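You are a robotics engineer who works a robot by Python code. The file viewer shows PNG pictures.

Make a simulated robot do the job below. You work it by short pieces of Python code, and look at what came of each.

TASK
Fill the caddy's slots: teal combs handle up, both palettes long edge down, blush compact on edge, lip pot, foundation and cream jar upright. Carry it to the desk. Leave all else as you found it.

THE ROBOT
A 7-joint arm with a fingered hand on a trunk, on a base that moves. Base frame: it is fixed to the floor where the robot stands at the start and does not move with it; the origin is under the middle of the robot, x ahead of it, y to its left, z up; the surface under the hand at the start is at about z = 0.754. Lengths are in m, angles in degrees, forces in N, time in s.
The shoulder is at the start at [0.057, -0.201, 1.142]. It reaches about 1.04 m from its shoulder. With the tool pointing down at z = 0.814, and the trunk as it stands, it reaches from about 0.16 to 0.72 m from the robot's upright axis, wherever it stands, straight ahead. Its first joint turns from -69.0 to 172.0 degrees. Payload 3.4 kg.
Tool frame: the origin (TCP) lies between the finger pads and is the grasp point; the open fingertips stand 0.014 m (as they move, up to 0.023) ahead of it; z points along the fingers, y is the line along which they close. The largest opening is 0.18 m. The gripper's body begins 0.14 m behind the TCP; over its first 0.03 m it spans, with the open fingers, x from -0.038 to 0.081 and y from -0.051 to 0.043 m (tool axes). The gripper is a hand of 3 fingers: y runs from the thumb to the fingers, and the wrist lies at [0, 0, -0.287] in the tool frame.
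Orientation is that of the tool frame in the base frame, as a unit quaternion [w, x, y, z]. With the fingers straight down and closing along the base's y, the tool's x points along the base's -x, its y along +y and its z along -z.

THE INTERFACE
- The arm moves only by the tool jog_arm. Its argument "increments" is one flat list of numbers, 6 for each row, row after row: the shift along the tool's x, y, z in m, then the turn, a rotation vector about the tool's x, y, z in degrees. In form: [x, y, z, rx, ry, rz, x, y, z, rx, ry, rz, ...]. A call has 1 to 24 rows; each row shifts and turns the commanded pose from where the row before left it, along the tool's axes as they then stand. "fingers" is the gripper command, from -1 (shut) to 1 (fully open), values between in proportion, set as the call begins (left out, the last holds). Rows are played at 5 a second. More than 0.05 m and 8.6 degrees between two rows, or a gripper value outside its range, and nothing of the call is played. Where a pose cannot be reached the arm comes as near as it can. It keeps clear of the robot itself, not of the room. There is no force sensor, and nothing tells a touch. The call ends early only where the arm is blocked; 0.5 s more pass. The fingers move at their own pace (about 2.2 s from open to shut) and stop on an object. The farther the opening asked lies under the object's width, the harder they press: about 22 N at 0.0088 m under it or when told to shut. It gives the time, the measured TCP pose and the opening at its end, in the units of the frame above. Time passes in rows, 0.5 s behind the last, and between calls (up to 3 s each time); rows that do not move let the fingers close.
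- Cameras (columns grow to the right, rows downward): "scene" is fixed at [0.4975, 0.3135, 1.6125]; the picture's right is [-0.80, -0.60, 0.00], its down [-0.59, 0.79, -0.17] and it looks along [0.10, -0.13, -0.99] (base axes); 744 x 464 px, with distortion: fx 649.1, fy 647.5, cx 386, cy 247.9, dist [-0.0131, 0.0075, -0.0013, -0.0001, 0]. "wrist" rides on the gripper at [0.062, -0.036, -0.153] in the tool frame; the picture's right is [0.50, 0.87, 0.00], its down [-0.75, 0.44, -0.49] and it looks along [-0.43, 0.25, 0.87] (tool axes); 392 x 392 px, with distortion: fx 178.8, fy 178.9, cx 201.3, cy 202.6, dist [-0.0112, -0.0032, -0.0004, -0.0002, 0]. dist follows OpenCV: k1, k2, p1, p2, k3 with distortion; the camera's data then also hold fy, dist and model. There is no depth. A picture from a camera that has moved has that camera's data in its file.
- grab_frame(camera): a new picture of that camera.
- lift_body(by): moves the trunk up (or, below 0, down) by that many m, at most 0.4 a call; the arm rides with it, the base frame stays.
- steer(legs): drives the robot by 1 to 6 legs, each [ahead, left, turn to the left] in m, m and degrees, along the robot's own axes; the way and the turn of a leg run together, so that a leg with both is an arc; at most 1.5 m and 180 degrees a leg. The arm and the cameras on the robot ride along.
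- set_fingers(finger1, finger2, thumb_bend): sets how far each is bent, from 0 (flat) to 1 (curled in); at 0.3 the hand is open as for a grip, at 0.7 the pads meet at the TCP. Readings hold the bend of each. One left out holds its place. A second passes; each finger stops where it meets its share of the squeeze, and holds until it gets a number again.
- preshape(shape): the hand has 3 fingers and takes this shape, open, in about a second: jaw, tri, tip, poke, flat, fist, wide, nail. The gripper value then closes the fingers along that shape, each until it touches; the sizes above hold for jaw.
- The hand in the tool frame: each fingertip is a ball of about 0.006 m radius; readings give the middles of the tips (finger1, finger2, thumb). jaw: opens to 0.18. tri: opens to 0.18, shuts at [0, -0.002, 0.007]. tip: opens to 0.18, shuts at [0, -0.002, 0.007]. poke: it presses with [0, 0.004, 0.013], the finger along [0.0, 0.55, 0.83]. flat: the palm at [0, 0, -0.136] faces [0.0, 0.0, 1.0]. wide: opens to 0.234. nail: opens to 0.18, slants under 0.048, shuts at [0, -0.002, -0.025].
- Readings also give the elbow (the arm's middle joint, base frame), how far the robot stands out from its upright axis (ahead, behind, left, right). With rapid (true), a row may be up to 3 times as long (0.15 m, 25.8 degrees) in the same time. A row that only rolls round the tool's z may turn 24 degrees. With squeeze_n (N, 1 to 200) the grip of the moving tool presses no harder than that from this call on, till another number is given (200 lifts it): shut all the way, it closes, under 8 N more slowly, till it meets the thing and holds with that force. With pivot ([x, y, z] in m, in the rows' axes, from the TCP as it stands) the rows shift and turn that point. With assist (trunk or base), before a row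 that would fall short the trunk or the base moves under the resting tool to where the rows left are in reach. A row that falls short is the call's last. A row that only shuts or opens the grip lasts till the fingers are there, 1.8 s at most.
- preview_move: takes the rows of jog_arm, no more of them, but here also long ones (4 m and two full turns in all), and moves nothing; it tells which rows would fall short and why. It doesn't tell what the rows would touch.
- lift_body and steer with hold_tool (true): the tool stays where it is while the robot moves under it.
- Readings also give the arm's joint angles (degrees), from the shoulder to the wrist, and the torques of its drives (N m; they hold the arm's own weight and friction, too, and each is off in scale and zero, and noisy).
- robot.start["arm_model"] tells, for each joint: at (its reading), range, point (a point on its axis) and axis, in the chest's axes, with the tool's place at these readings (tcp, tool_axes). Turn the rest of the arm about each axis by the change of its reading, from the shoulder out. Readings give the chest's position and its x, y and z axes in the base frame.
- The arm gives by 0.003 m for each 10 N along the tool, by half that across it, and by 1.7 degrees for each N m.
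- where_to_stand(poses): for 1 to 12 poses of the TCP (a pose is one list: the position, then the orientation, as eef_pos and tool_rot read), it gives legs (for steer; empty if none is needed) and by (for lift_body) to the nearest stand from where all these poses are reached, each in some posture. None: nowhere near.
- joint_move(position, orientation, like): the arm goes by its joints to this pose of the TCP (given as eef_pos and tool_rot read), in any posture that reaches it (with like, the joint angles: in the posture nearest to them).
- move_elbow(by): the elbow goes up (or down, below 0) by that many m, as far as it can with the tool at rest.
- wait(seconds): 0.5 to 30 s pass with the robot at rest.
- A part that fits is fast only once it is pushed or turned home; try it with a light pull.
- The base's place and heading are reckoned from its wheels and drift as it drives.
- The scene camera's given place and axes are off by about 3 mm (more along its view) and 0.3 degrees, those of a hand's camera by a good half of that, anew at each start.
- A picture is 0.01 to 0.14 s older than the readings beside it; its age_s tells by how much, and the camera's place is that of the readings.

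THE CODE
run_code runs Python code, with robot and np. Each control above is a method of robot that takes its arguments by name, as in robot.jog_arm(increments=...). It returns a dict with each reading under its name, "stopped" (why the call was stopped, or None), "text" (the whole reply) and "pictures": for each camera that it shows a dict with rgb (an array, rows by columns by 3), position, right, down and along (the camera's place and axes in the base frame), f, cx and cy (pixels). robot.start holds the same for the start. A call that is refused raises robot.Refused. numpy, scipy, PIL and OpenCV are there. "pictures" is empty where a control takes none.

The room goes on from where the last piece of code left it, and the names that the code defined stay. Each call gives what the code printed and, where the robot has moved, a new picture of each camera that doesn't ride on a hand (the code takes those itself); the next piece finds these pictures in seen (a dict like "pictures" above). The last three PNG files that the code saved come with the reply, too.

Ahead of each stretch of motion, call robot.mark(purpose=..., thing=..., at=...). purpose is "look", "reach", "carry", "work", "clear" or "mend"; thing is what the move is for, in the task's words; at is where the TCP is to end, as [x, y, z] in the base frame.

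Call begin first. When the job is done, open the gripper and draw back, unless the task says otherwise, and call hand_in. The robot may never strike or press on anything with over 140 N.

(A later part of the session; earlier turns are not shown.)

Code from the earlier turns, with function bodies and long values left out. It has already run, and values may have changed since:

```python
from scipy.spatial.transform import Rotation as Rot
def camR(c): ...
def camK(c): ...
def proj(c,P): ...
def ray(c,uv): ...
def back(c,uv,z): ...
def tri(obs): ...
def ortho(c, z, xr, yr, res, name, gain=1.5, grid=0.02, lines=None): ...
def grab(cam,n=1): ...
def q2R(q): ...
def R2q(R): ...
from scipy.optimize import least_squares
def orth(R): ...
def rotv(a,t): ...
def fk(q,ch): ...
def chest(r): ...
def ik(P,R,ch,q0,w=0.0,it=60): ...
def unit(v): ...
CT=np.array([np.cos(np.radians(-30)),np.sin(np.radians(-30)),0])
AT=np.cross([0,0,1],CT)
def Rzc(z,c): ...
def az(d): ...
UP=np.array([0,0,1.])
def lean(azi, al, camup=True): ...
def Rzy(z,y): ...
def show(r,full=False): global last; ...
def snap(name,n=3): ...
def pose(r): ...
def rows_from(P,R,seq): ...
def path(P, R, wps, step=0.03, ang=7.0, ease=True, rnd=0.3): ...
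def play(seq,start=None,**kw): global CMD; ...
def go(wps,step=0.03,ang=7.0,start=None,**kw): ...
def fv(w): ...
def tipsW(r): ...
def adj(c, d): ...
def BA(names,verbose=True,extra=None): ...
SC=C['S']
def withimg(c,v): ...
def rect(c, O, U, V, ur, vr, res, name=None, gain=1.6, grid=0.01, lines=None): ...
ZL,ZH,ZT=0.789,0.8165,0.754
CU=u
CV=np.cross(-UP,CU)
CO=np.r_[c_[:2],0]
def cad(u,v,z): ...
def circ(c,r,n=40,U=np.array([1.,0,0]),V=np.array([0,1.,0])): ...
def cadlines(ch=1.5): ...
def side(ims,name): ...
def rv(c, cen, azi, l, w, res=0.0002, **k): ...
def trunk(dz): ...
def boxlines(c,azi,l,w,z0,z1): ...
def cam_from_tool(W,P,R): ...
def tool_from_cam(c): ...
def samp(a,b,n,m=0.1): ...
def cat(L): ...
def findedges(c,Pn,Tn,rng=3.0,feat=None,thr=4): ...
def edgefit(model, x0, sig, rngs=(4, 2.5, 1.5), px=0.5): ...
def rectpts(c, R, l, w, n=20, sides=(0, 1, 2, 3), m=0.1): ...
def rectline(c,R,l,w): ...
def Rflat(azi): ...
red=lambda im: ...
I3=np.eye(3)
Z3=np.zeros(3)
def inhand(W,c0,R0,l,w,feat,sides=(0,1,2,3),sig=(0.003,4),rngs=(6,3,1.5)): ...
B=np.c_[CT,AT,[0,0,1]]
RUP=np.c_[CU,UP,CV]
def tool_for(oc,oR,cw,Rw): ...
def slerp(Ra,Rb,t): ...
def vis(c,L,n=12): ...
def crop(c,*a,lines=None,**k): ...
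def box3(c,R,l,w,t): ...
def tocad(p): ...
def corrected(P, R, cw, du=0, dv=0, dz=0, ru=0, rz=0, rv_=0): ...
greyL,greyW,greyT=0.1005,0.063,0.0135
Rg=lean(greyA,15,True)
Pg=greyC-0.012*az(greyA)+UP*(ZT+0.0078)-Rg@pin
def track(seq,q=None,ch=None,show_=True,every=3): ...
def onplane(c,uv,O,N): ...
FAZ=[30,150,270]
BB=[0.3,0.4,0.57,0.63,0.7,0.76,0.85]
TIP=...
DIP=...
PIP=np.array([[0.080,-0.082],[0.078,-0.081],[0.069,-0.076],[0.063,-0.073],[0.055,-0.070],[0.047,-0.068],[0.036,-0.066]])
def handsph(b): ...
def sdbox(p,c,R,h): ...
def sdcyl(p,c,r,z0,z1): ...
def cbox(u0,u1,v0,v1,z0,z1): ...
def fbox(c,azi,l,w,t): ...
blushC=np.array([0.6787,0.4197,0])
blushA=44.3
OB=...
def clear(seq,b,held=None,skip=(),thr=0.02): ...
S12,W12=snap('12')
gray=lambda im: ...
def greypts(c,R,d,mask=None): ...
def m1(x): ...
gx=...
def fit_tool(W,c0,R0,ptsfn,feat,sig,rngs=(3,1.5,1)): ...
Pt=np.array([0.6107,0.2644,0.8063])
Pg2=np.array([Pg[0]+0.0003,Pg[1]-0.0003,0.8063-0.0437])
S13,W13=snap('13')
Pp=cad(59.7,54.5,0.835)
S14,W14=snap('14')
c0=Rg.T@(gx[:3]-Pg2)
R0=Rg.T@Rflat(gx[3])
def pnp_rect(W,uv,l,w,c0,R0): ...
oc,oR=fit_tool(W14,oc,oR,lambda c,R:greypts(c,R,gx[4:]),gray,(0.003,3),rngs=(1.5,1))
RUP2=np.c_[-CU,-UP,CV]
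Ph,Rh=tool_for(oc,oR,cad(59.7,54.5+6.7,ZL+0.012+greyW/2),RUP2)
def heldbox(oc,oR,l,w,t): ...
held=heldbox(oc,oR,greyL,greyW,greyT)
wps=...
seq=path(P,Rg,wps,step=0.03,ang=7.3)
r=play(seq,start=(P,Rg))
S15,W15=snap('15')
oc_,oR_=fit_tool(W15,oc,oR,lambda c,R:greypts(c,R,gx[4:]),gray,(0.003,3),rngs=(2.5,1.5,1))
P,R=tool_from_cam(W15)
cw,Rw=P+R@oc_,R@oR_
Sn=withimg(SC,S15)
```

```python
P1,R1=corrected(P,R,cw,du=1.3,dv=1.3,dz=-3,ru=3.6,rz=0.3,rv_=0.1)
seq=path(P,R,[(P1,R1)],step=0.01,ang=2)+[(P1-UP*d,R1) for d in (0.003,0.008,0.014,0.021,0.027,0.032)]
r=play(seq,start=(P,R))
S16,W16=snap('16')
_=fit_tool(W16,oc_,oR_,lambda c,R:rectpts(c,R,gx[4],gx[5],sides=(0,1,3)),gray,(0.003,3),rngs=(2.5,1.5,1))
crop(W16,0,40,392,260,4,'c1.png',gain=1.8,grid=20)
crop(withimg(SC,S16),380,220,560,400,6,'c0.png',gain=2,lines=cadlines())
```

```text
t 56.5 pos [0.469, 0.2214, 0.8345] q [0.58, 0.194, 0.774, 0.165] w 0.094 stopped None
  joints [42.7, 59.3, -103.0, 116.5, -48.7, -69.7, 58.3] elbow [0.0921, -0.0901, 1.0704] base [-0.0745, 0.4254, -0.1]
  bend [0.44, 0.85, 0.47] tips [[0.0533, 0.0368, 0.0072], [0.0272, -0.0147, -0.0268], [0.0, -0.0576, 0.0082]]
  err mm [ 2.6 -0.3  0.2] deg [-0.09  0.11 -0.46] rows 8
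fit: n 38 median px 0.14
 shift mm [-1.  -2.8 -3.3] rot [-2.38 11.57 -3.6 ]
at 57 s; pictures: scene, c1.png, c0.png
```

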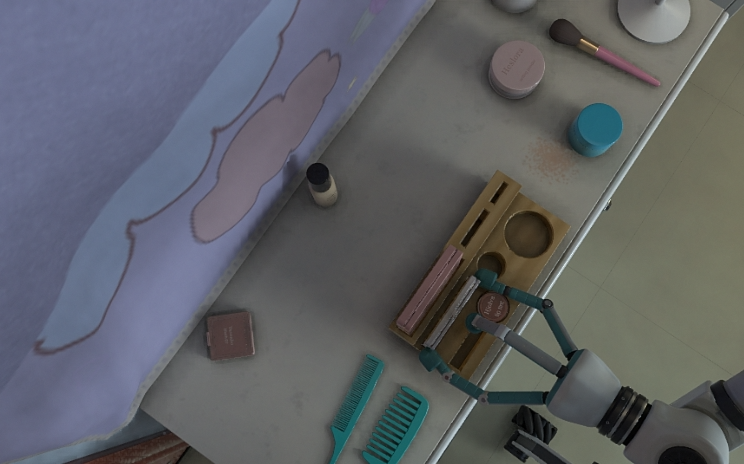

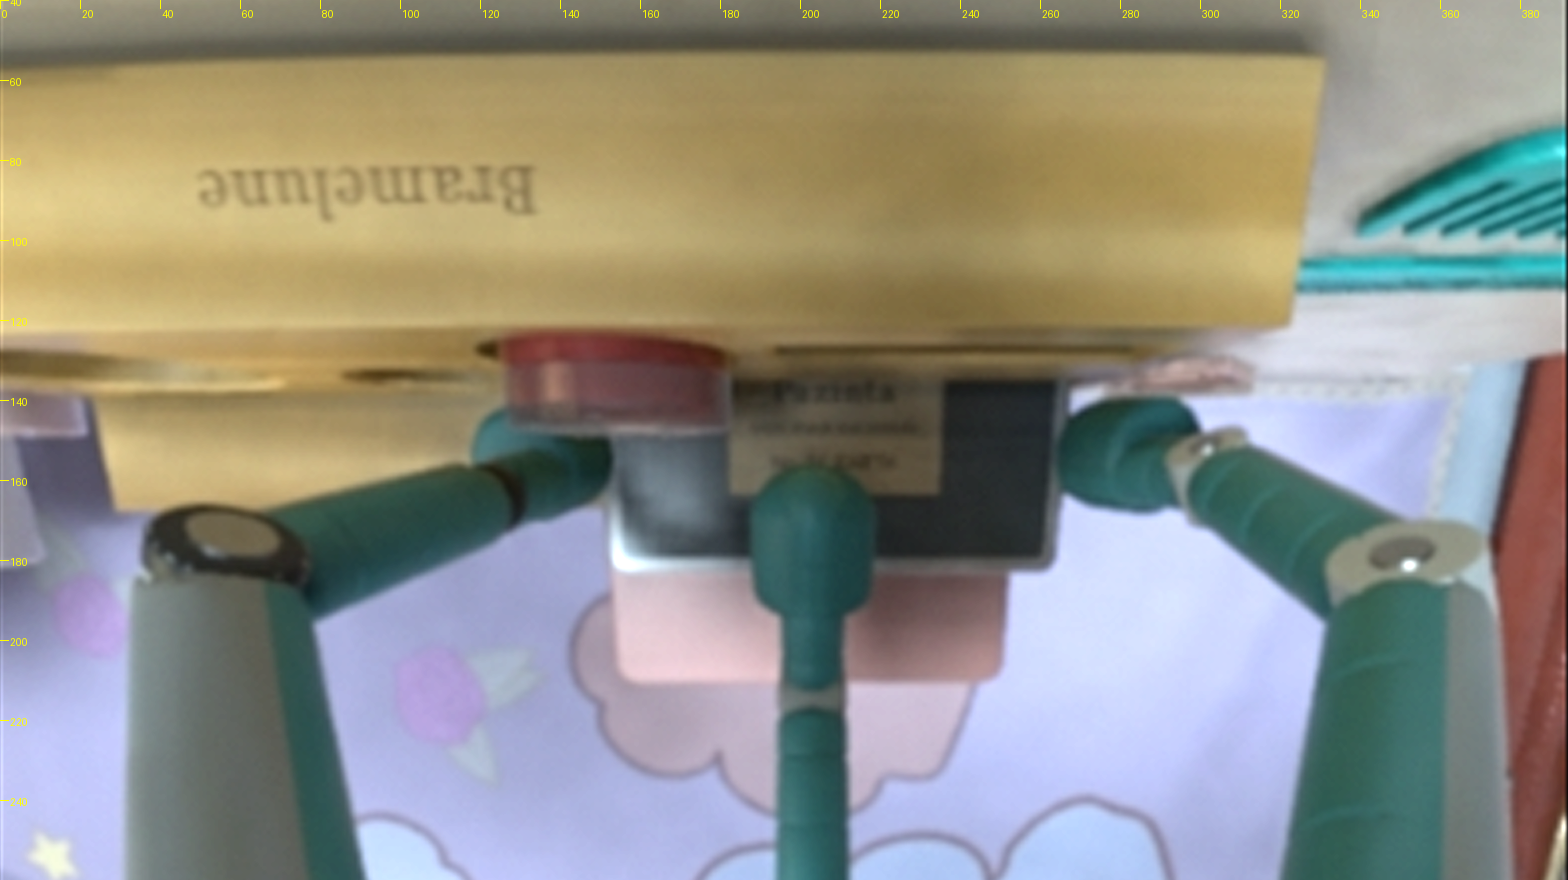

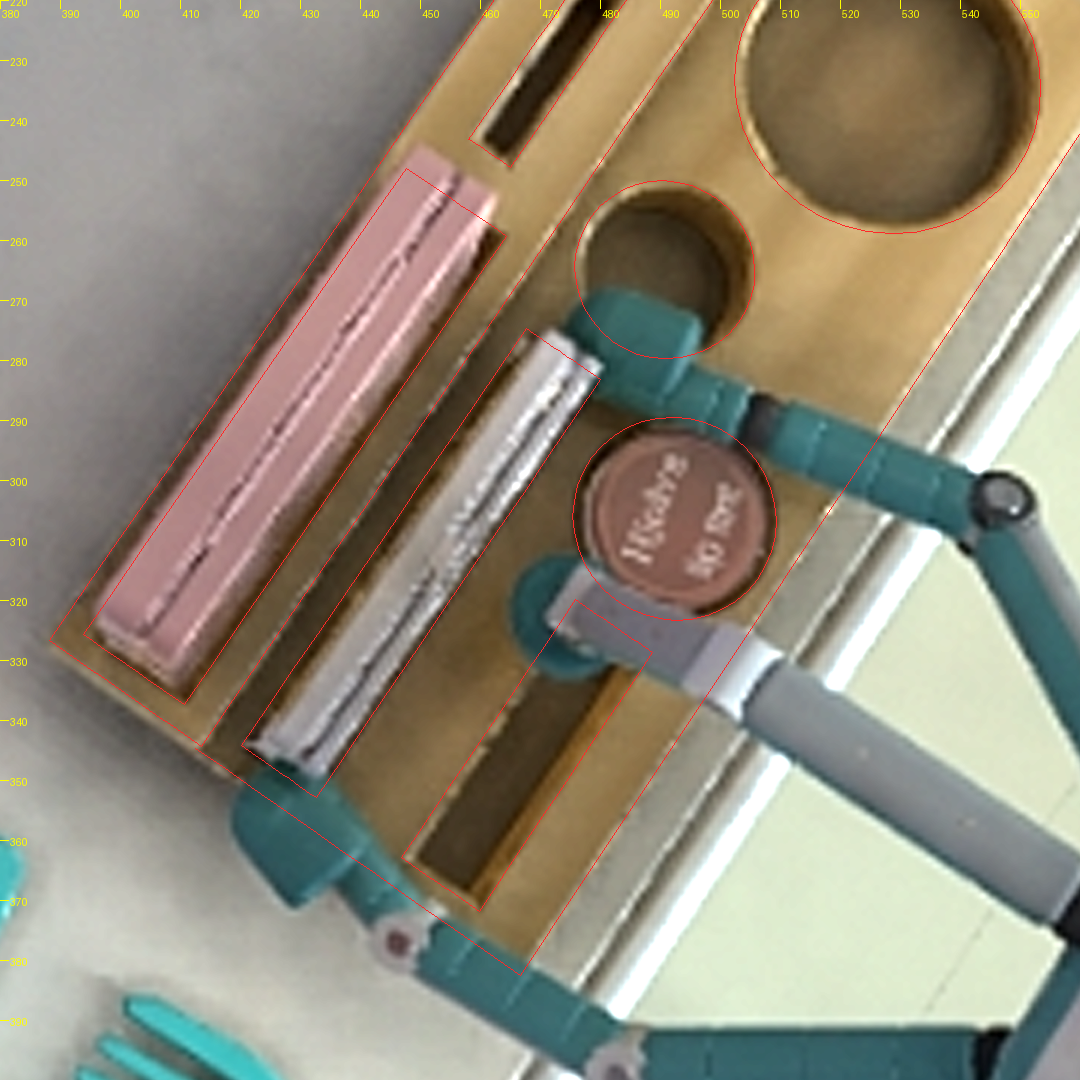

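```python
P,R=seq[-1]
r=play([(P-0.0025*UP,R)],start=(P,R));P=P-0.0025*UP
robot.mark(purpose='clear',thing='grey palette',at=[0.44,0.22,0.89])
r=robot.set_fingers(finger1=0.40,thumb_bend=0.42);show(r)
OB['greyin']=cbox(8,111,47,62,ZL,0.826)
Rg=lean(blushA,25,True)
pin=CT*0.0195+np.array([0,0,0.0075])
Pg=blushC-0.017*az(blushA)-0.001*az(blushA-90)+UP*(ZT+0.0105)-Rg@pin;print(Pg)
wps=[(P+CV*0.012+UP*0.05,R),(np.array([0.47,0.25,0.955]),slerp(R,Rg,0.3)),(np.array([0.59,0.345,0.90]),slerp(R,Rg,0.85)),(Pg-0.045*Rg[:,2],Rg)]
seq=path(P,R,wps,step=0.033,ang=7.8);print(len(seq));clear(seq,[0.40,0.85,0.42]);clear([(Pg,Rg)],[0.51,0.85,0.51])
print(robot.preview_move(increments=rows_from(P,R,seq[:24]))['text'])
S17,W17=snap('17')
crop(W17,0,40,392,260,4,'c1.png',gain=1.8,grid=20)
```

```text
t 57.1 pos [0.4683, 0.2222, 0.8321] q [0.58, 0.195, 0.774, 0.164] w 0.094 stopped None
  joints [42.5, 59.1, -103.0, 116.1, -48.8, -69.6, 58.5] elbow [0.0906, -0.0901, 1.0708] base [-0.0745, 0.4254, -0.1]
  bend [0.44, 0.85, 0.47] tips [[0.0533, 0.0368, 0.0072], [0.0272, -0.0147, -0.0268], [0.0, -0.0576, 0.0082]]
  err mm [1.9 0.5 0.3] deg [-0.12  0.15 -0.62] rows 1
t 58.0 pos [0.4684, 0.2222, 0.8321] q [0.58, 0.195, 0.774, 0.164] w 0.1111 stopped None
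  joints [42.5, 59.1, -102.9, 116.0, -48.8, -69.5, 58.5] elbow [0.0906, -0.0901, 1.0708] base [-0.0745, 0.4254, -0.1]
  bend [0.4, 0.85, 0.42] tips [[0.0639, 0.0379, 0.0073], [0.0272, -0.0147, -0.0268], [-0.0003, -0.0701, 0.0069]]
[0.6509 0.394  0.7631]
23
clear: {'wall': (np.float64(-2.2), 22, 'pad0'), 'low': (np.float64(13.8), 0, 'pad0'), 'lip': (np.float64(14.4), 0, 'pad2'), 'greyin': (np.float64(0.6), 0, 'tip0')}
clear: {'table': (np.float64(6.5), 0, 'tip0'), 'wall': (np.float64(3.5), 0, 'pad0'), 'blush': (np.float64(5.9), 0, 'tip0')}
every row is in reach
fingertips at the last pose, as now bent (base frame): [[0.711, 0.357, 0.812], [0.652, 0.39, 0.841], [0.623, 0.447, 0.811]]
at 58 s; pictures: scene, c1.png
```

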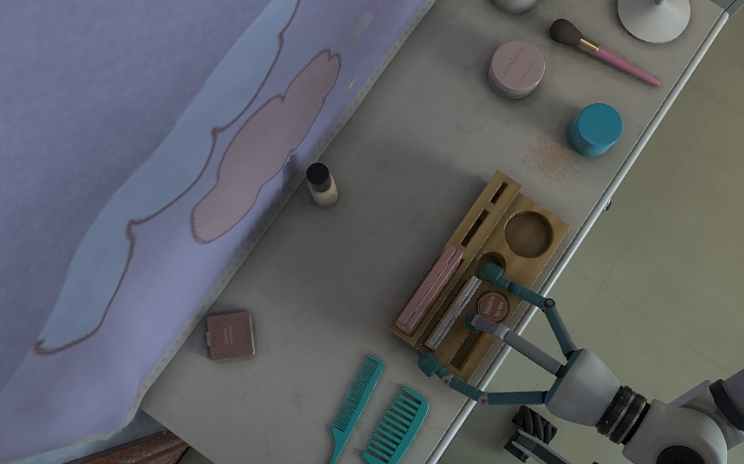

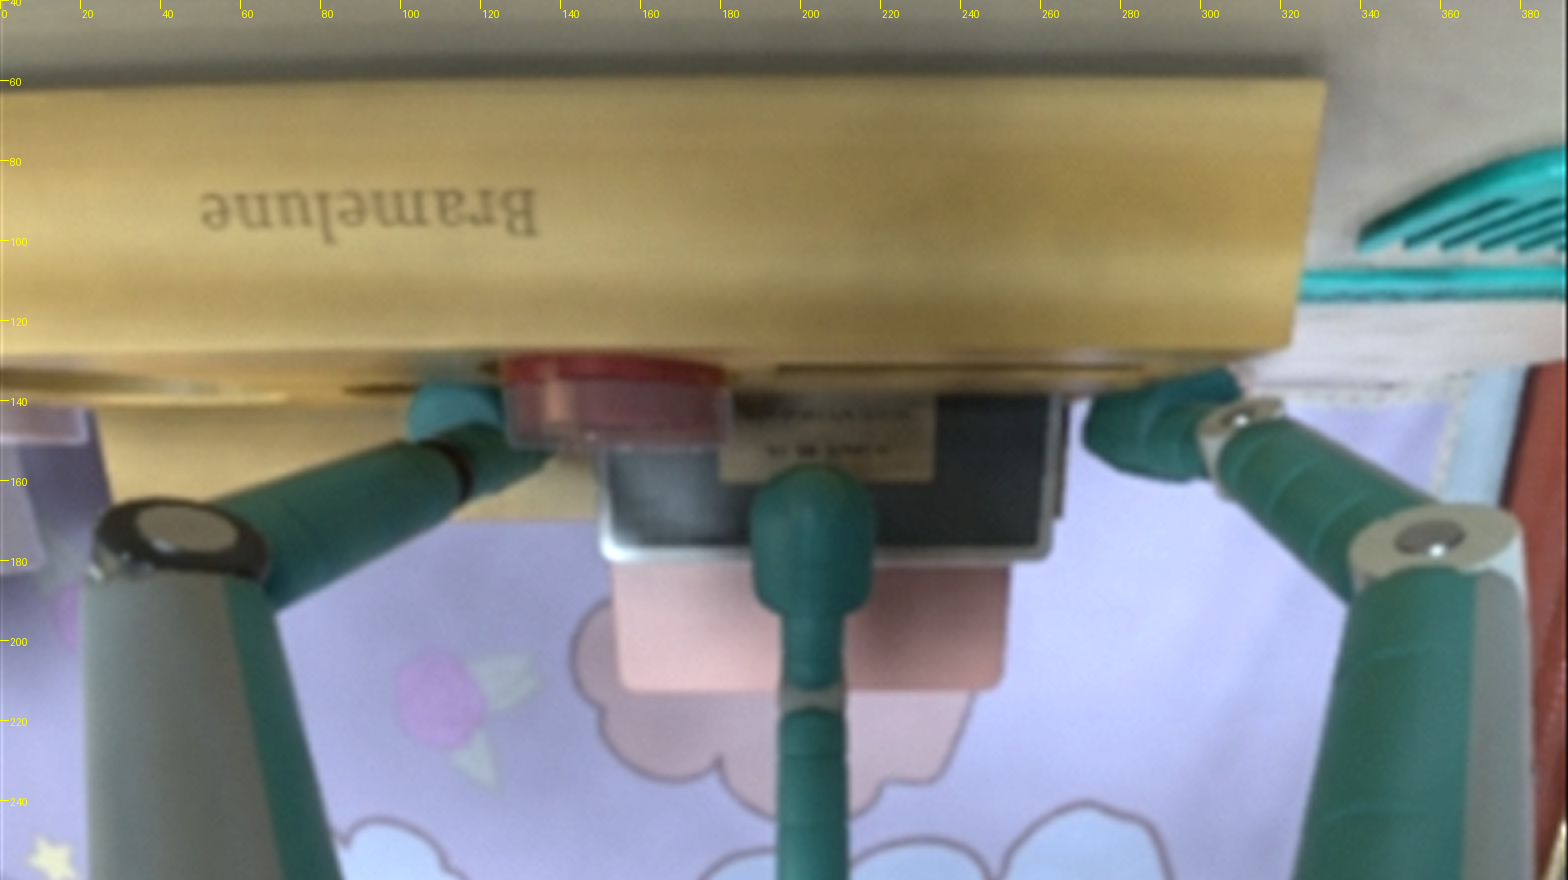

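```python
def handsph(b):
    S=[];N=[]
    for f in range(3):
        g=lambda T:(lambda r,z:az(FAZ[f])*r+UP*z)(np.interp(b[f],BB,T[:,0]),np.interp(b[f],BB,T[:,1]))
        t,d,p,m=g(TIP),g(DIP),g(PIP),az(FAZ[f])*0.026-UP*0.145
        ax=unit(d-t);e=az(FAZ[f]);out=e*(-ax[2])+UP*(ax@e)
        S.append(np.r_[t,0.006]);N.append('tip%d'%f)
        for s in(0.0045,0.012):S.append(np.r_[t+ax*s+out*0.005,0.011]);N.append('pad%d'%f)
        for s in np.linspace(0.6,1,3):S.append(np.r_[t+(d-t)*s,0.007]);N.append('dist%d'%f)
        for s in np.linspace(0.2,1,5):S.append(np.r_[d+(p-d)*s,0.009]);N.append('mid%d'%f)
        for s in np.linspace(0.15,1,6):S.append(np.r_[p+(m-p)*s,0.009]);N.append('prox%d'%f)
    for a in range(0,360,30):S.append(np.r_[az(a)*0.033-UP*0.149,0.012]);N.append('palm')
    for z,r_ in[(-0.175,0.04),(-0.21,0.035),(-0.25,0.045),(-0.287,0.062)]:S.append([0,0,z,r_]);N.append('body')
    S.append(np.r_[CT*0.073-UP*0.162,0.02]);N.append('cam')
    return np.array(S),N
P1=P+CV*0.014+UP*0.06
r=go([(P+CV*0.004+UP*0.025,R),(P1,R)],start=(P,R),step=0.025)
robot.mark(purpose='reach',thing='blush compact',at=[float(x) for x in Pg])
r=robot.set_fingers(finger1=0.515,thumb_bend=0.50);show(r)
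wps=[(np.array([0.47,0.25,0.945]),slerp(R,Rg,0.3)),(np.array([0.59,0.345,0.90]),slerp(R,Rg,0.85)),(Pg-0.04*Rg[:,2],Rg)]
seq=path(P1,R,wps,step=0.033,ang=7.8);print(len(seq));clear(seq,[0.515,0.85,0.5]);clear([(Pg,Rg)],[0.515,0.85,0.5])
r=play(seq,start=(P1,R))
S18,W18=snap('18')
Pc,Rc=tool_from_cam(W18);print(Pc,np.degrees(Rot.from_matrix(Rc@Rg.T).as_rotvec()))
crop(W18,60,40,340,260,5,'c1.png',gain=1.8,grid=10,lines=box3(blushC+UP*(ZT+0.0135),Rflat(blushA),0.058,0.056,0.0135))
```

```text
t 59.6 pos [0.4546, 0.2221, 0.8919] q [0.58, 0.195, 0.774, 0.164] w 0.1092 stopped None
  joints [44.8, 63.6, -102.3, 126.7, -45.3, -72.0, 52.3] elbow [0.0836, -0.1081, 1.0922] base [-0.0745, 0.4254, -0.1]
  bend [0.4, 0.85, 0.42] tips [[0.0647, 0.0372, 0.0075], [0.0272, -0.0147, -0.0268], [0.0004, -0.0693, 0.0079]]
  err mm [2.2 0.9 0.1] deg [-0.12  0.15 -0.62] rows 4
t 60.4 pos [0.4545, 0.2223, 0.8917] q [0.58, 0.195, 0.774, 0.164] w 0.0732 stopped None
  joints [44.8, 63.5, -102.3, 126.6, -45.3, -72.0, 52.3] elbow [0.0836, -0.1081, 1.0922] base [-0.0745, 0.4254, -0.1]
  bend [0.51, 0.85, 0.5] tips [[0.0436, 0.0249, 0.0072], [0.0272, -0.0147, -0.0268], [0.0001, -0.0517, 0.0077]]
22
clear: {'wall': (np.float64(18.3), 21, 'pad0')}
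clear: {'table': (np.float64(4.4), 0, 'pad0'), 'wall': (np.float64(5.8), 0, 'pad0'), 'blush': (np.float64(5.4), 0, 'tip0')}
t 65.4 pos [0.6406, 0.3793, 0.7985] q [-0.13, 0.969, 0.119, 0.171] w 0.0728 stopped None
  joints [43.7, 12.8, -38.2, 83.2, 37.6, -84.6, 113.3] elbow [0.2249, 0.1572, 0.974] base [-0.0745, 0.4254, -0.1]
  bend [0.51, 0.85, 0.5] tips [[0.0436, 0.0249, 0.0072], [0.0272, -0.0147, -0.0268], [0.0001, -0.0517, 0.0077]]
  err mm [ 1.8 -2.9 -0.8] deg [-0.05  0.2  -0.27] rows 22
[0.6408 0.3796 0.7989] [-0.3395  0.1344 -0.0643]
at 65 s; pictures: scene, c1.png
```

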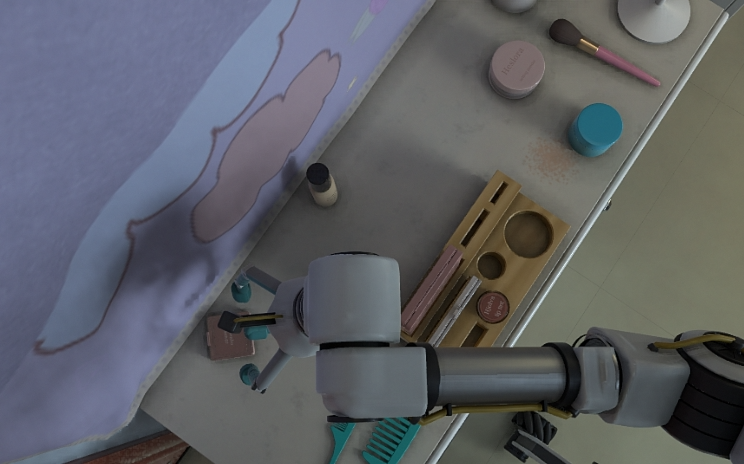

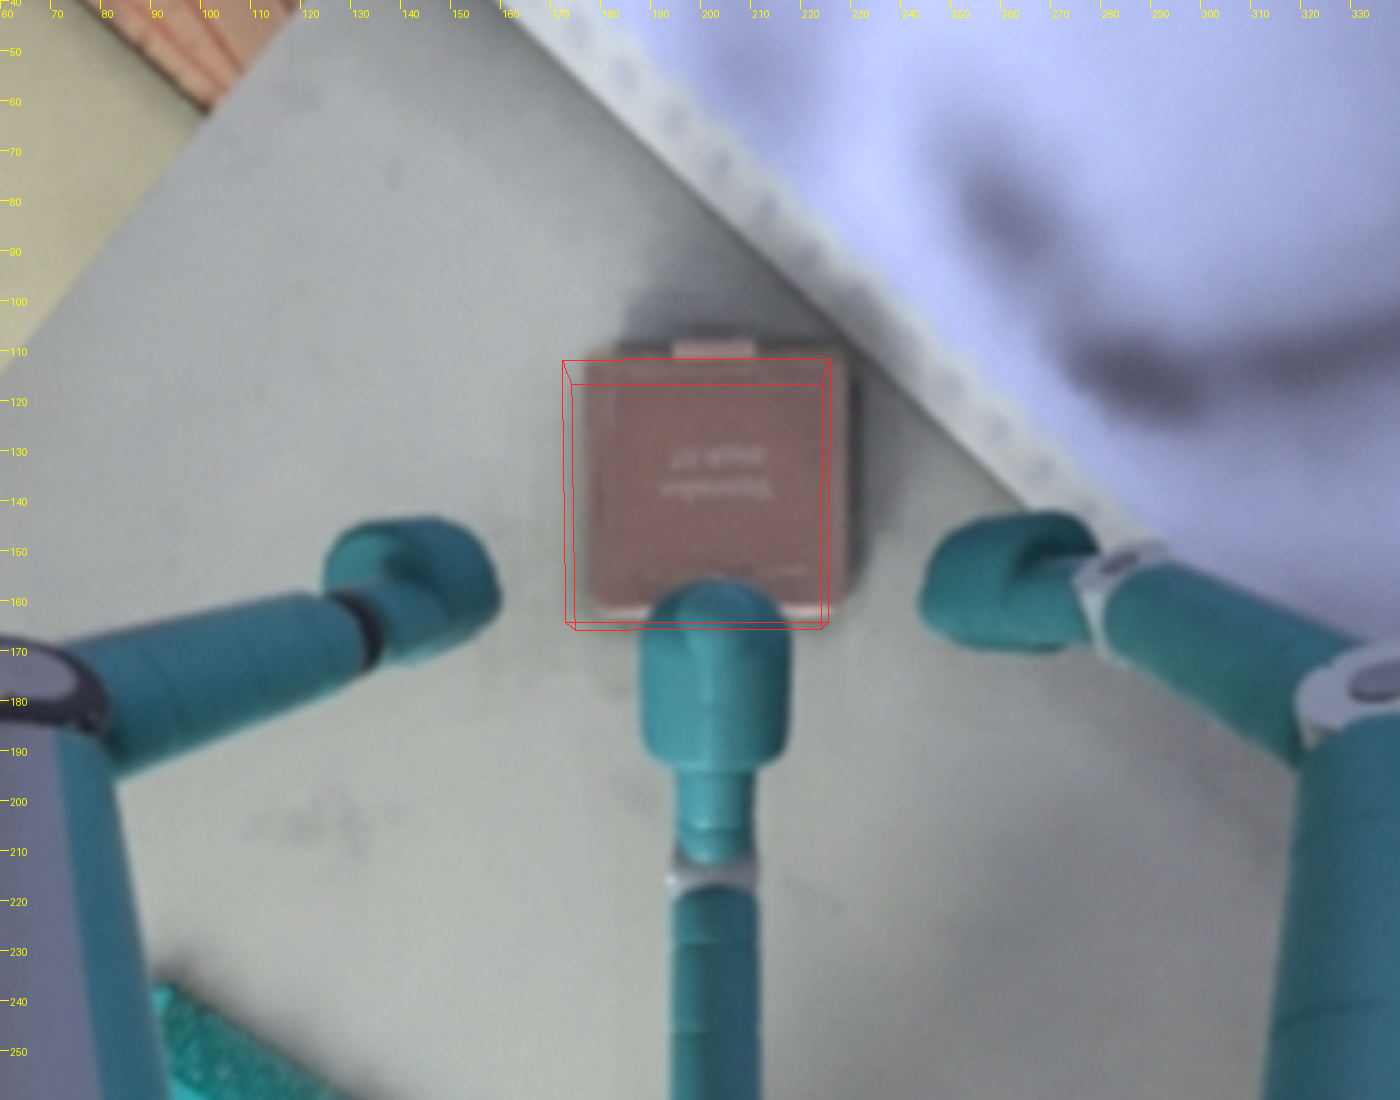

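```python
def m1(x):
    c=np.array([x[0],x[1],0.766]);return [(SC,*rectpts(c,Rflat(x[2]),x[3],x[4],m=0.12),red)]
bx=edgefit(m1,[0.6787,0.4197,44.3,0.058,0.056],[.002,.002,2,.002,.002],rngs=(2,1,1));print(bx)
def blushpts(c,R,l=None,w=None):
    l=l or bx[3];w=w or bx[4]
    p,t=rectpts(c,R,l,w,n=24,m=0.1);loc=(p-c)@R
    k=~((np.abs(loc[:,1])>w/2-1e-4)&(np.abs(loc[:,0])<0.012))
    return p[k],t[k]
Pn,Rn=seq[-1];bc=np.array([bx[0],bx[1],0.766])
c0=Rn.T@(bc-Pn)+0.001*AT;R0=Rn.T@Rflat(bx[2])
oc,oR=fit_tool(W18,c0,R0,blushpts,red,(0.002,0.4),rngs=(3,2,1))
Rt=Rflat(bx[2])@oR.T;Pt=bc-Rt@oc
print('true tool',Pt,np.degrees(Rot.from_matrix(Rt@Rg.T).as_rotvec()),'nominal',Pn)
side([crop(cam_from_tool(W18,Z3,I3),160,95,250,180,9,None,gain=1.8,lines=[rectline(oc,oR,bx[3],bx[4])]),crop(SC,195,300,265,370,10,None,gain=1.8,lines=[rectline(bc,Rflat(bx[2]),bx[3],bx[4])])],'c1.png')
crop(W17,310,65,392,145,14,'c0.png',gain=1.6)
crop(W12,125,0,215,60,14,'c2.png',gain=1.6)
```

```text
fit: n 72 median px 0.1
[ 0.6785  0.4193 45.0142  0.0578  0.057 ]
fit: n 68 median px 0.1
 shift mm [ 1.7 -1.4  2.6] rot [-0.01  0.12  0.01]
true tool [0.6363 0.3805 0.8009] [-0.0273  0.114   0.0363] nominal [0.6388 0.3822 0.7993]
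at 65 s; pictures: c1.png, c0.png, c2.png
```

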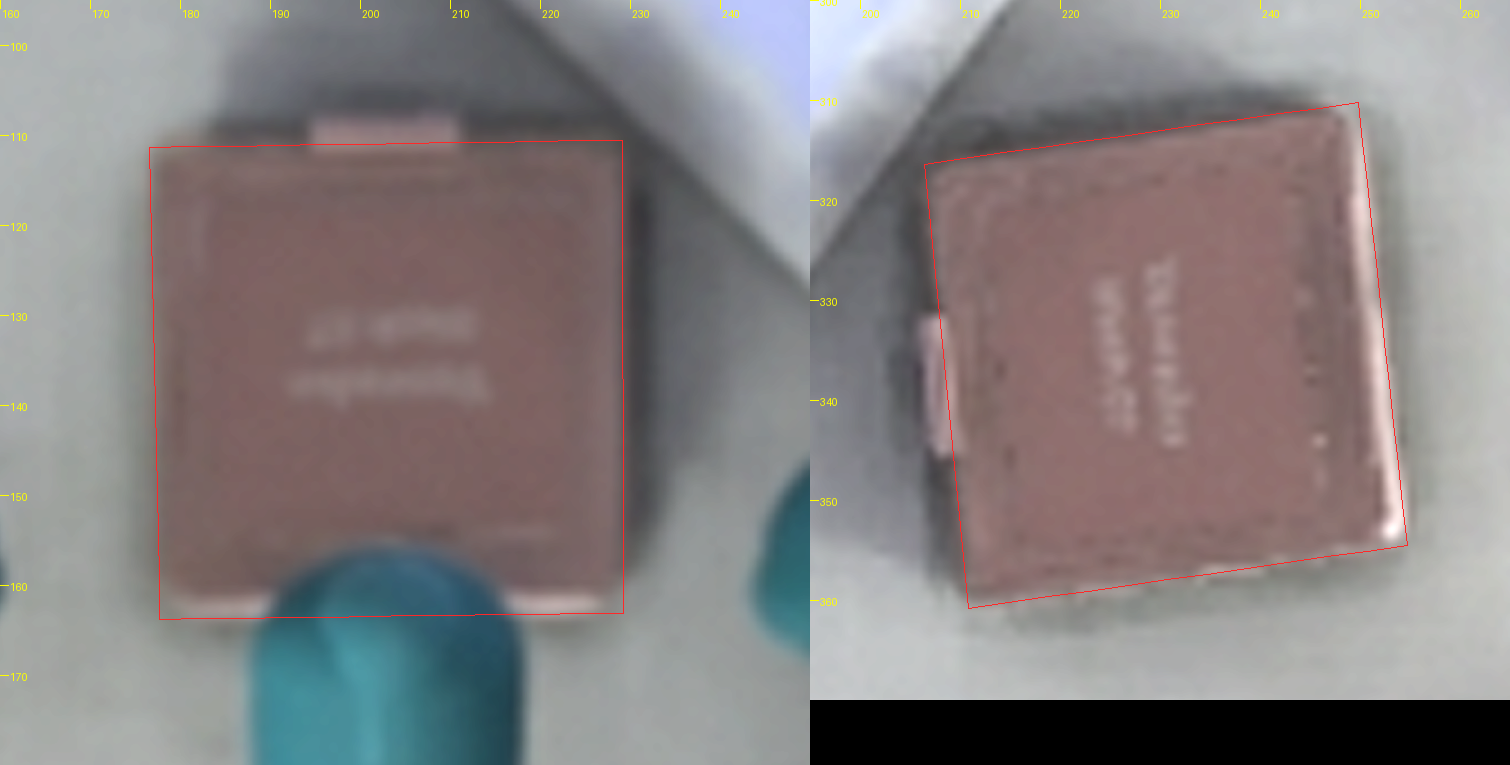

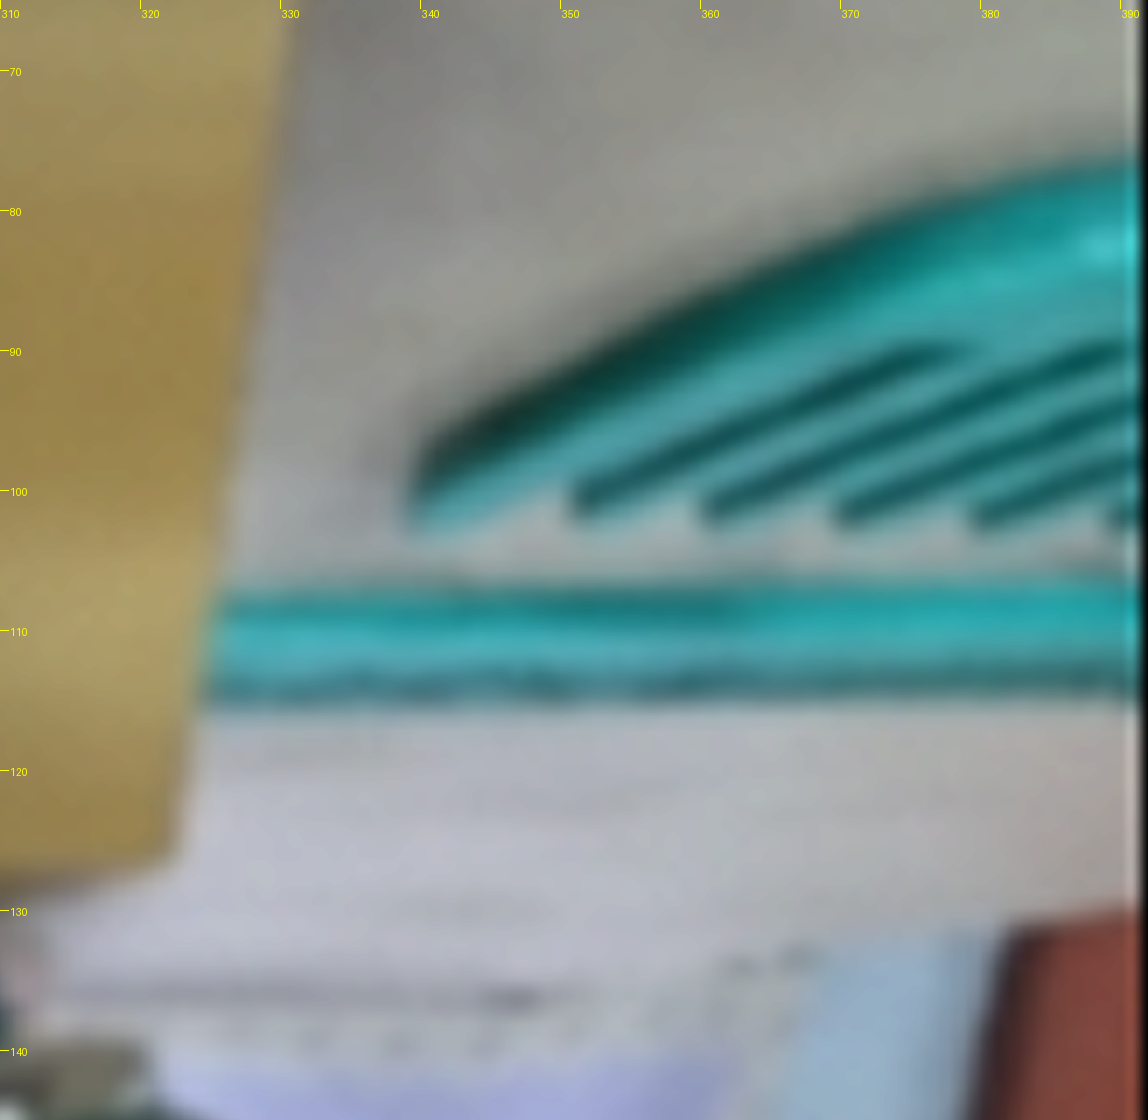

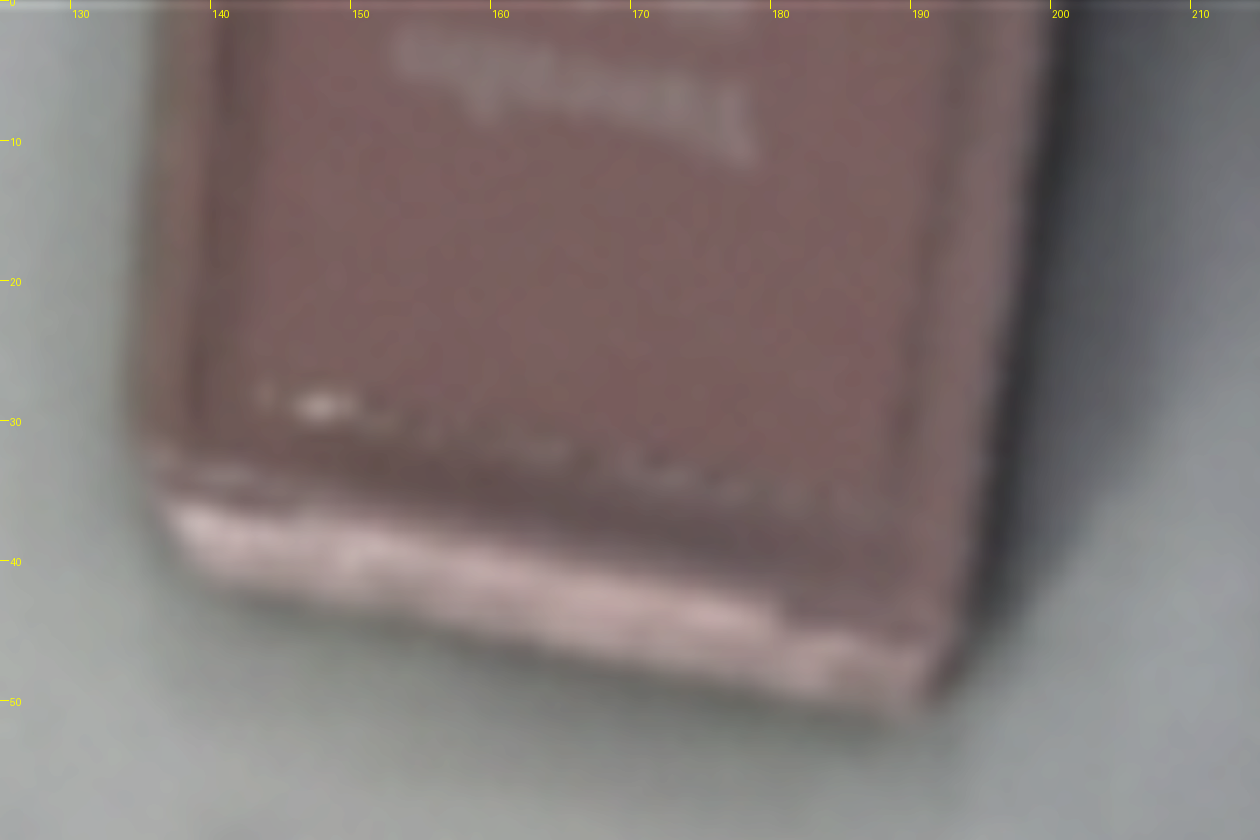

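```python
Rg2=lean(bx[2],25,True)
Pg2=np.r_[bx[:2],0]-0.0165*az(bx[2])+0.001*az(bx[2]-90)+UP*(ZT+0.0105)-Rg2@pin;Pg2[2]=Pt[2]-0.0362;print(Pg2)
r=go([(Pg2+[-0.002,-0.002,0.016],Rg2),(Pg2,Rg2)],start=(Pt,Rg),step=0.013,squeeze_n=18)
r=robot.set_fingers(finger1=0.66,thumb_bend=0.66);show(r)
S19,W19=snap('19')
Pp=cad(38.7,95.3,0.83)
robot.mark(purpose='carry',thing='blush compact',at=[float(x) for x in Pp])
P3=Pg2+[-0.008,-0.003,0.028]
r=go([(P3,Rg2)],start=(Pg2,Rg2),step=0.012)
S20,W20=snap('20')
side([crop(W19,130,90,280,220,5.5,None,gain=1.8),crop(W20,130,90,280,220,5.5,None,gain=1.8)],'c1.png')
```

```text
[0.6528 0.3922 0.7647]
t 66.9 pos [0.6567, 0.3929, 0.7634] q [-0.132, 0.969, 0.124, 0.17] w 0.0728 stopped None
  joints [44.7, 9.9, -39.6, 74.3, 37.1, -78.7, 110.2] elbow [0.2313, 0.1755, 0.9749] base [-0.0745, 0.4254, -0.1]
  bend [0.51, 0.85, 0.5] tips [[0.0436, 0.0249, 0.0072], [0.0272, -0.0147, -0.0268], [0.0001, -0.0517, 0.0077]]
  err mm [ 3.9  0.7 -1.3] deg [ 0.05  0.27 -0.38] rows 5
t 68.0 pos [0.6575, 0.3937, 0.7636] q [-0.132, 0.968, 0.125, 0.171] w 0.051 stopped None
  joints [44.7, 10.0, -39.5, 74.4, 37.1, -78.7, 110.2] elbow [0.2313, 0.1755, 0.9749] base [-0.0745, 0.4254, -0.1]
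  bend [0.55, 0.85, 0.6] tips [[0.0333, 0.0218, 0.0099], [0.0272, -0.0147, -0.0268], [0.0008, -0.0355, 0.0086]]
t 69.3 pos [0.6497, 0.39, 0.7902] q [-0.13, 0.969, 0.124, 0.17] w 0.0511 stopped None
  joints [44.9, 11.5, -39.3, 79.5, 37.9, -82.6, 112.4] elbow [0.2321, 0.1693, 0.9788] base [-0.0745, 0.4254, -0.1]
  bend [0.55, 0.85, 0.6] tips [[0.0321, 0.0232, 0.01], [0.0272, -0.0147, -0.0268], [0.0002, -0.0339, 0.0095]]
  err mm [ 4.9  0.8 -2.5] deg [-0.17  0.24 -0.42] rows 4
at 69 s; pictures: scene, c1.png
```

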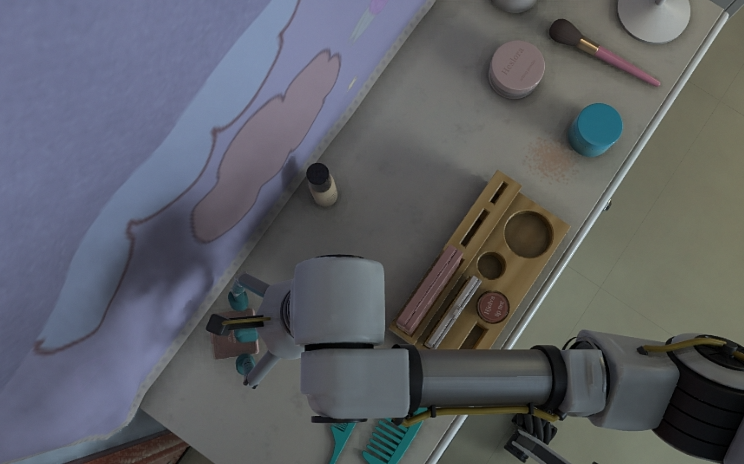

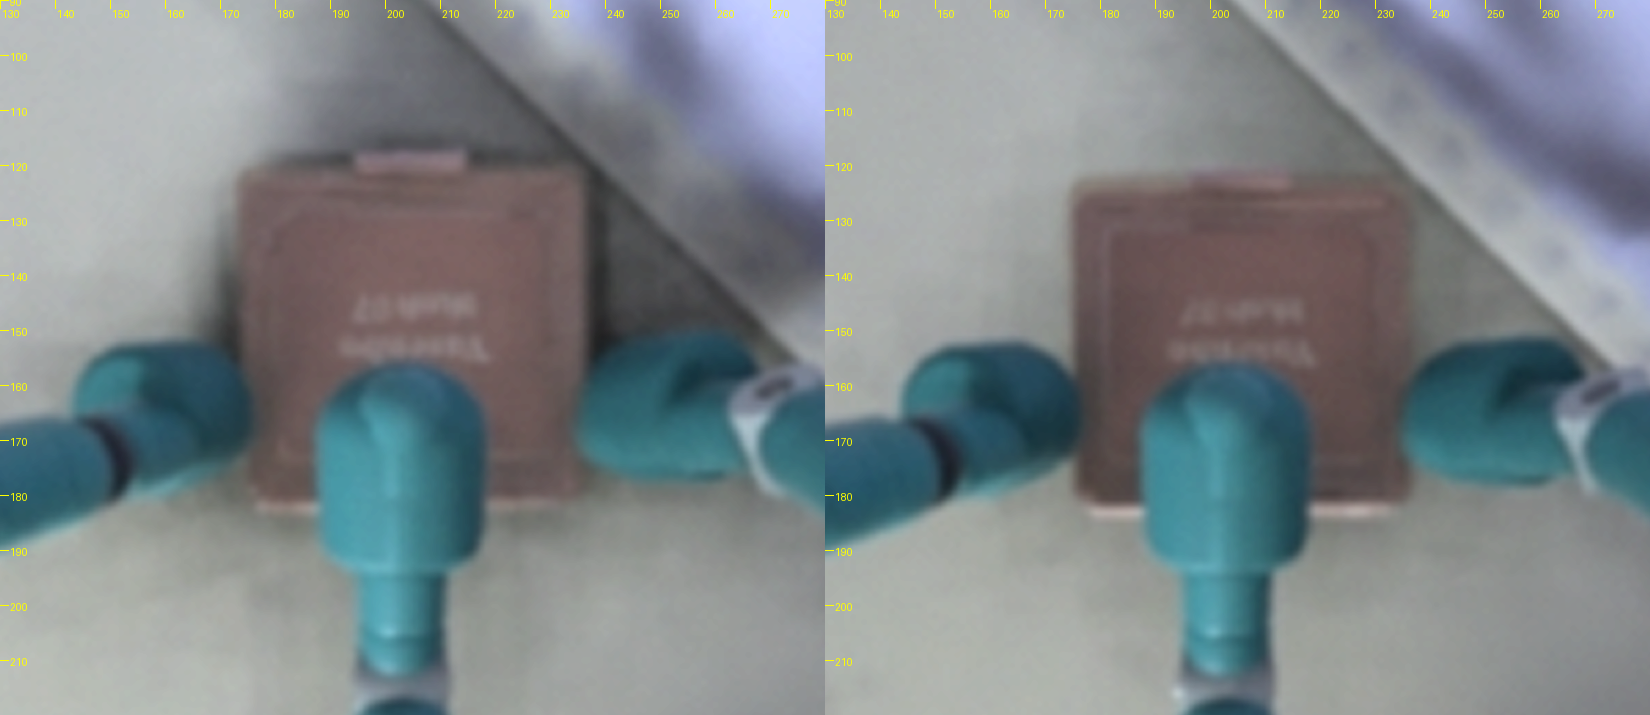

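```python
c0=Rg2.T@(bc-Pg2);R0=Rg2.T@Rflat(bx[2])
ocA,oRA=pnp_rect(W19,np.array([(175.5,182.8),(236.5,181.8),(236.7,120.5),(173,121.2)]),bx[3],bx[4],c0,R0)
ocA,oRA=fit_tool(W19,ocA,oRA,blushpts,red,(0.002,3),rngs=(1.5,1))
print('vs plan',(B.T@(ocA-c0)*1000).round(1),np.degrees(Rot.from_matrix(R0.T@oRA).as_rotvec()))
oc,oR=fit_tool(W20,ocA,oRA,blushpts,red,(0.002,5),rngs=(3,1.5,1))
print('vs plan',(B.T@(oc-c0)*1000).round(1),np.degrees(Rot.from_matrix(R0.T@oR).as_rotvec()))
print('tips in compact frame',(np.array(last['fingertips'])-oc)@oR)
crop(cam_from_tool(W20,Z3,I3),150,100,260,200,10,'c1.png',gain=1.8,lines=[rectline(oc,oR,bx[3],bx[4])])
```

```text
fit: n 43 median px 0.23
 shift mm [ 0.3 -0.3 -1.3] rot [ 0.76 -3.96  0.89]
vs plan [-3.   4.6  0.2] [-3.3836  3.8061  1.2591]
fit: n 44 median px 0.24
 shift mm [-1.3  1.7  1.9] rot [ 1.95 -0.77  1.59]
vs plan [-5.   5.4  2.1] [-3.0281  6.3731  0.7846]
tips in compact frame [[ 0.0313 -0.0153  0.0032]
 [-0.0082 -0.019   0.0384]
 [-0.0337 -0.0136 -0.0032]]
at 69 s; pictures: c1.png
```

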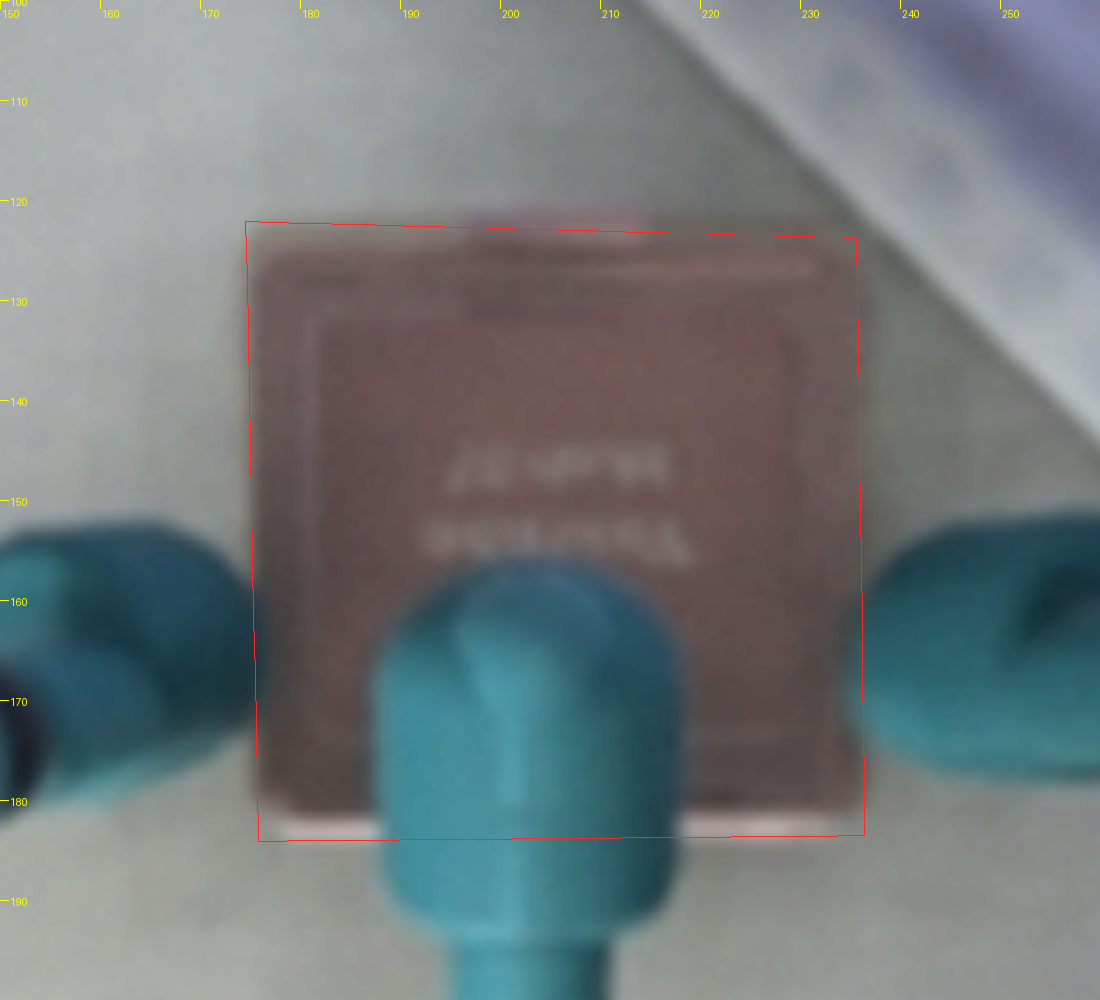

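```python
oR=R0@Rot.from_euler('x',-3,degrees=True).as_matrix();oc=c0+B@np.array([-0.0042,0.005,0.001])
Ph,Rh=tool_for(oc,oR,cad(38.7,95.3+5.3,ZL+0.014+bx[4]/2),RUP2);print(Ph,Rh[:,2])
held=heldbox(oc,oR,bx[3],bx[4],0.013)
OB.pop('blush',None)
wps=[(np.array([0.61,0.375,0.86]),slerp(Rg2,Rh,0.1)),(np.array([0.52,0.325,0.925]),slerp(Rg2,Rh,0.5)),(np.array([0.432,0.26,0.90]),slerp(Rg2,Rh,0.93)),(Ph+0.022*UP,Rh),(Ph,Rh)]
seq=path(P3,Rg2,wps,step=0.03,ang=7.3);print(len(seq))
clear(seq,[0.55,0.85,0.6],held);clear([(Ph-0.034*UP,Rh)],[0.55,0.85,0.6])
pv=robot.preview_move(increments=rows_from(P3,Rg2,seq[:24]))['text'];print(pv)
assert 'every row' in pv and len(seq)<=24
r=play(seq,start=(P3,Rg2))
S21,W21=snap('21')
P,R=tool_from_cam(W21)
cw,Rw=P+R@oc,R@oR
print(tocad(cw))
crop(W21,60,0,360,240,5,'c1.png',gain=1.6,grid=10,lines=cadlines()+[rectline(cw,Rw,bx[3],bx[4])])
Sn=withimg(SC,S21)
rect(Sn,CO+(cw[2]+bx[4]/2)*UP,CU,CV,(-0.03,0.11),(0.06,0.14),0.0001,'c2.png',gain=2)
```

```text
[0.4217 0.2432 0.8655] [ 0.8824  0.0302 -0.4695]
23
clear: {'wall': (np.float64(17.4), 0, 'held'), 'low': (np.float64(14.0), 22, 'held'), 'lip': (np.float64(12.3), 22, 'held'), 'greyin': (np.float64(17.7), 17, 'held')}
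clear: {'low': (np.float64(8.0), 0, 'pad0'), 'lip': (np.float64(3.0), 0, 'pad2')}
every row is in reach
fingertips at the last pose, as now bent (base frame): [[0.426, 0.281, 0.844], [0.388, 0.244, 0.849], [0.427, 0.215, 0.844]]
t 74.3 pos [0.427, 0.2454, 0.8637] q [0.494, 0.211, 0.832, 0.139] w 0.0505 stopped None
  joints [46.1, 61.3, -103.4, 133.6, -30.7, -76.0, 43.6] elbow [0.0955, -0.0978, 1.0806] base [-0.0746, 0.4254, -0.1]
  bend [0.55, 0.85, 0.6] tips [[0.0321, 0.0232, 0.01], [0.0272, -0.0147, -0.0268], [0.0002, -0.0339, 0.0095]]
  err mm [ 5.3  2.2 -1.8] deg [-0.06  0.25 -0.45] rows 23
[35.573  97.0776  0.8304]
at 74 s; pictures: scene, c1.png, c2.png
```

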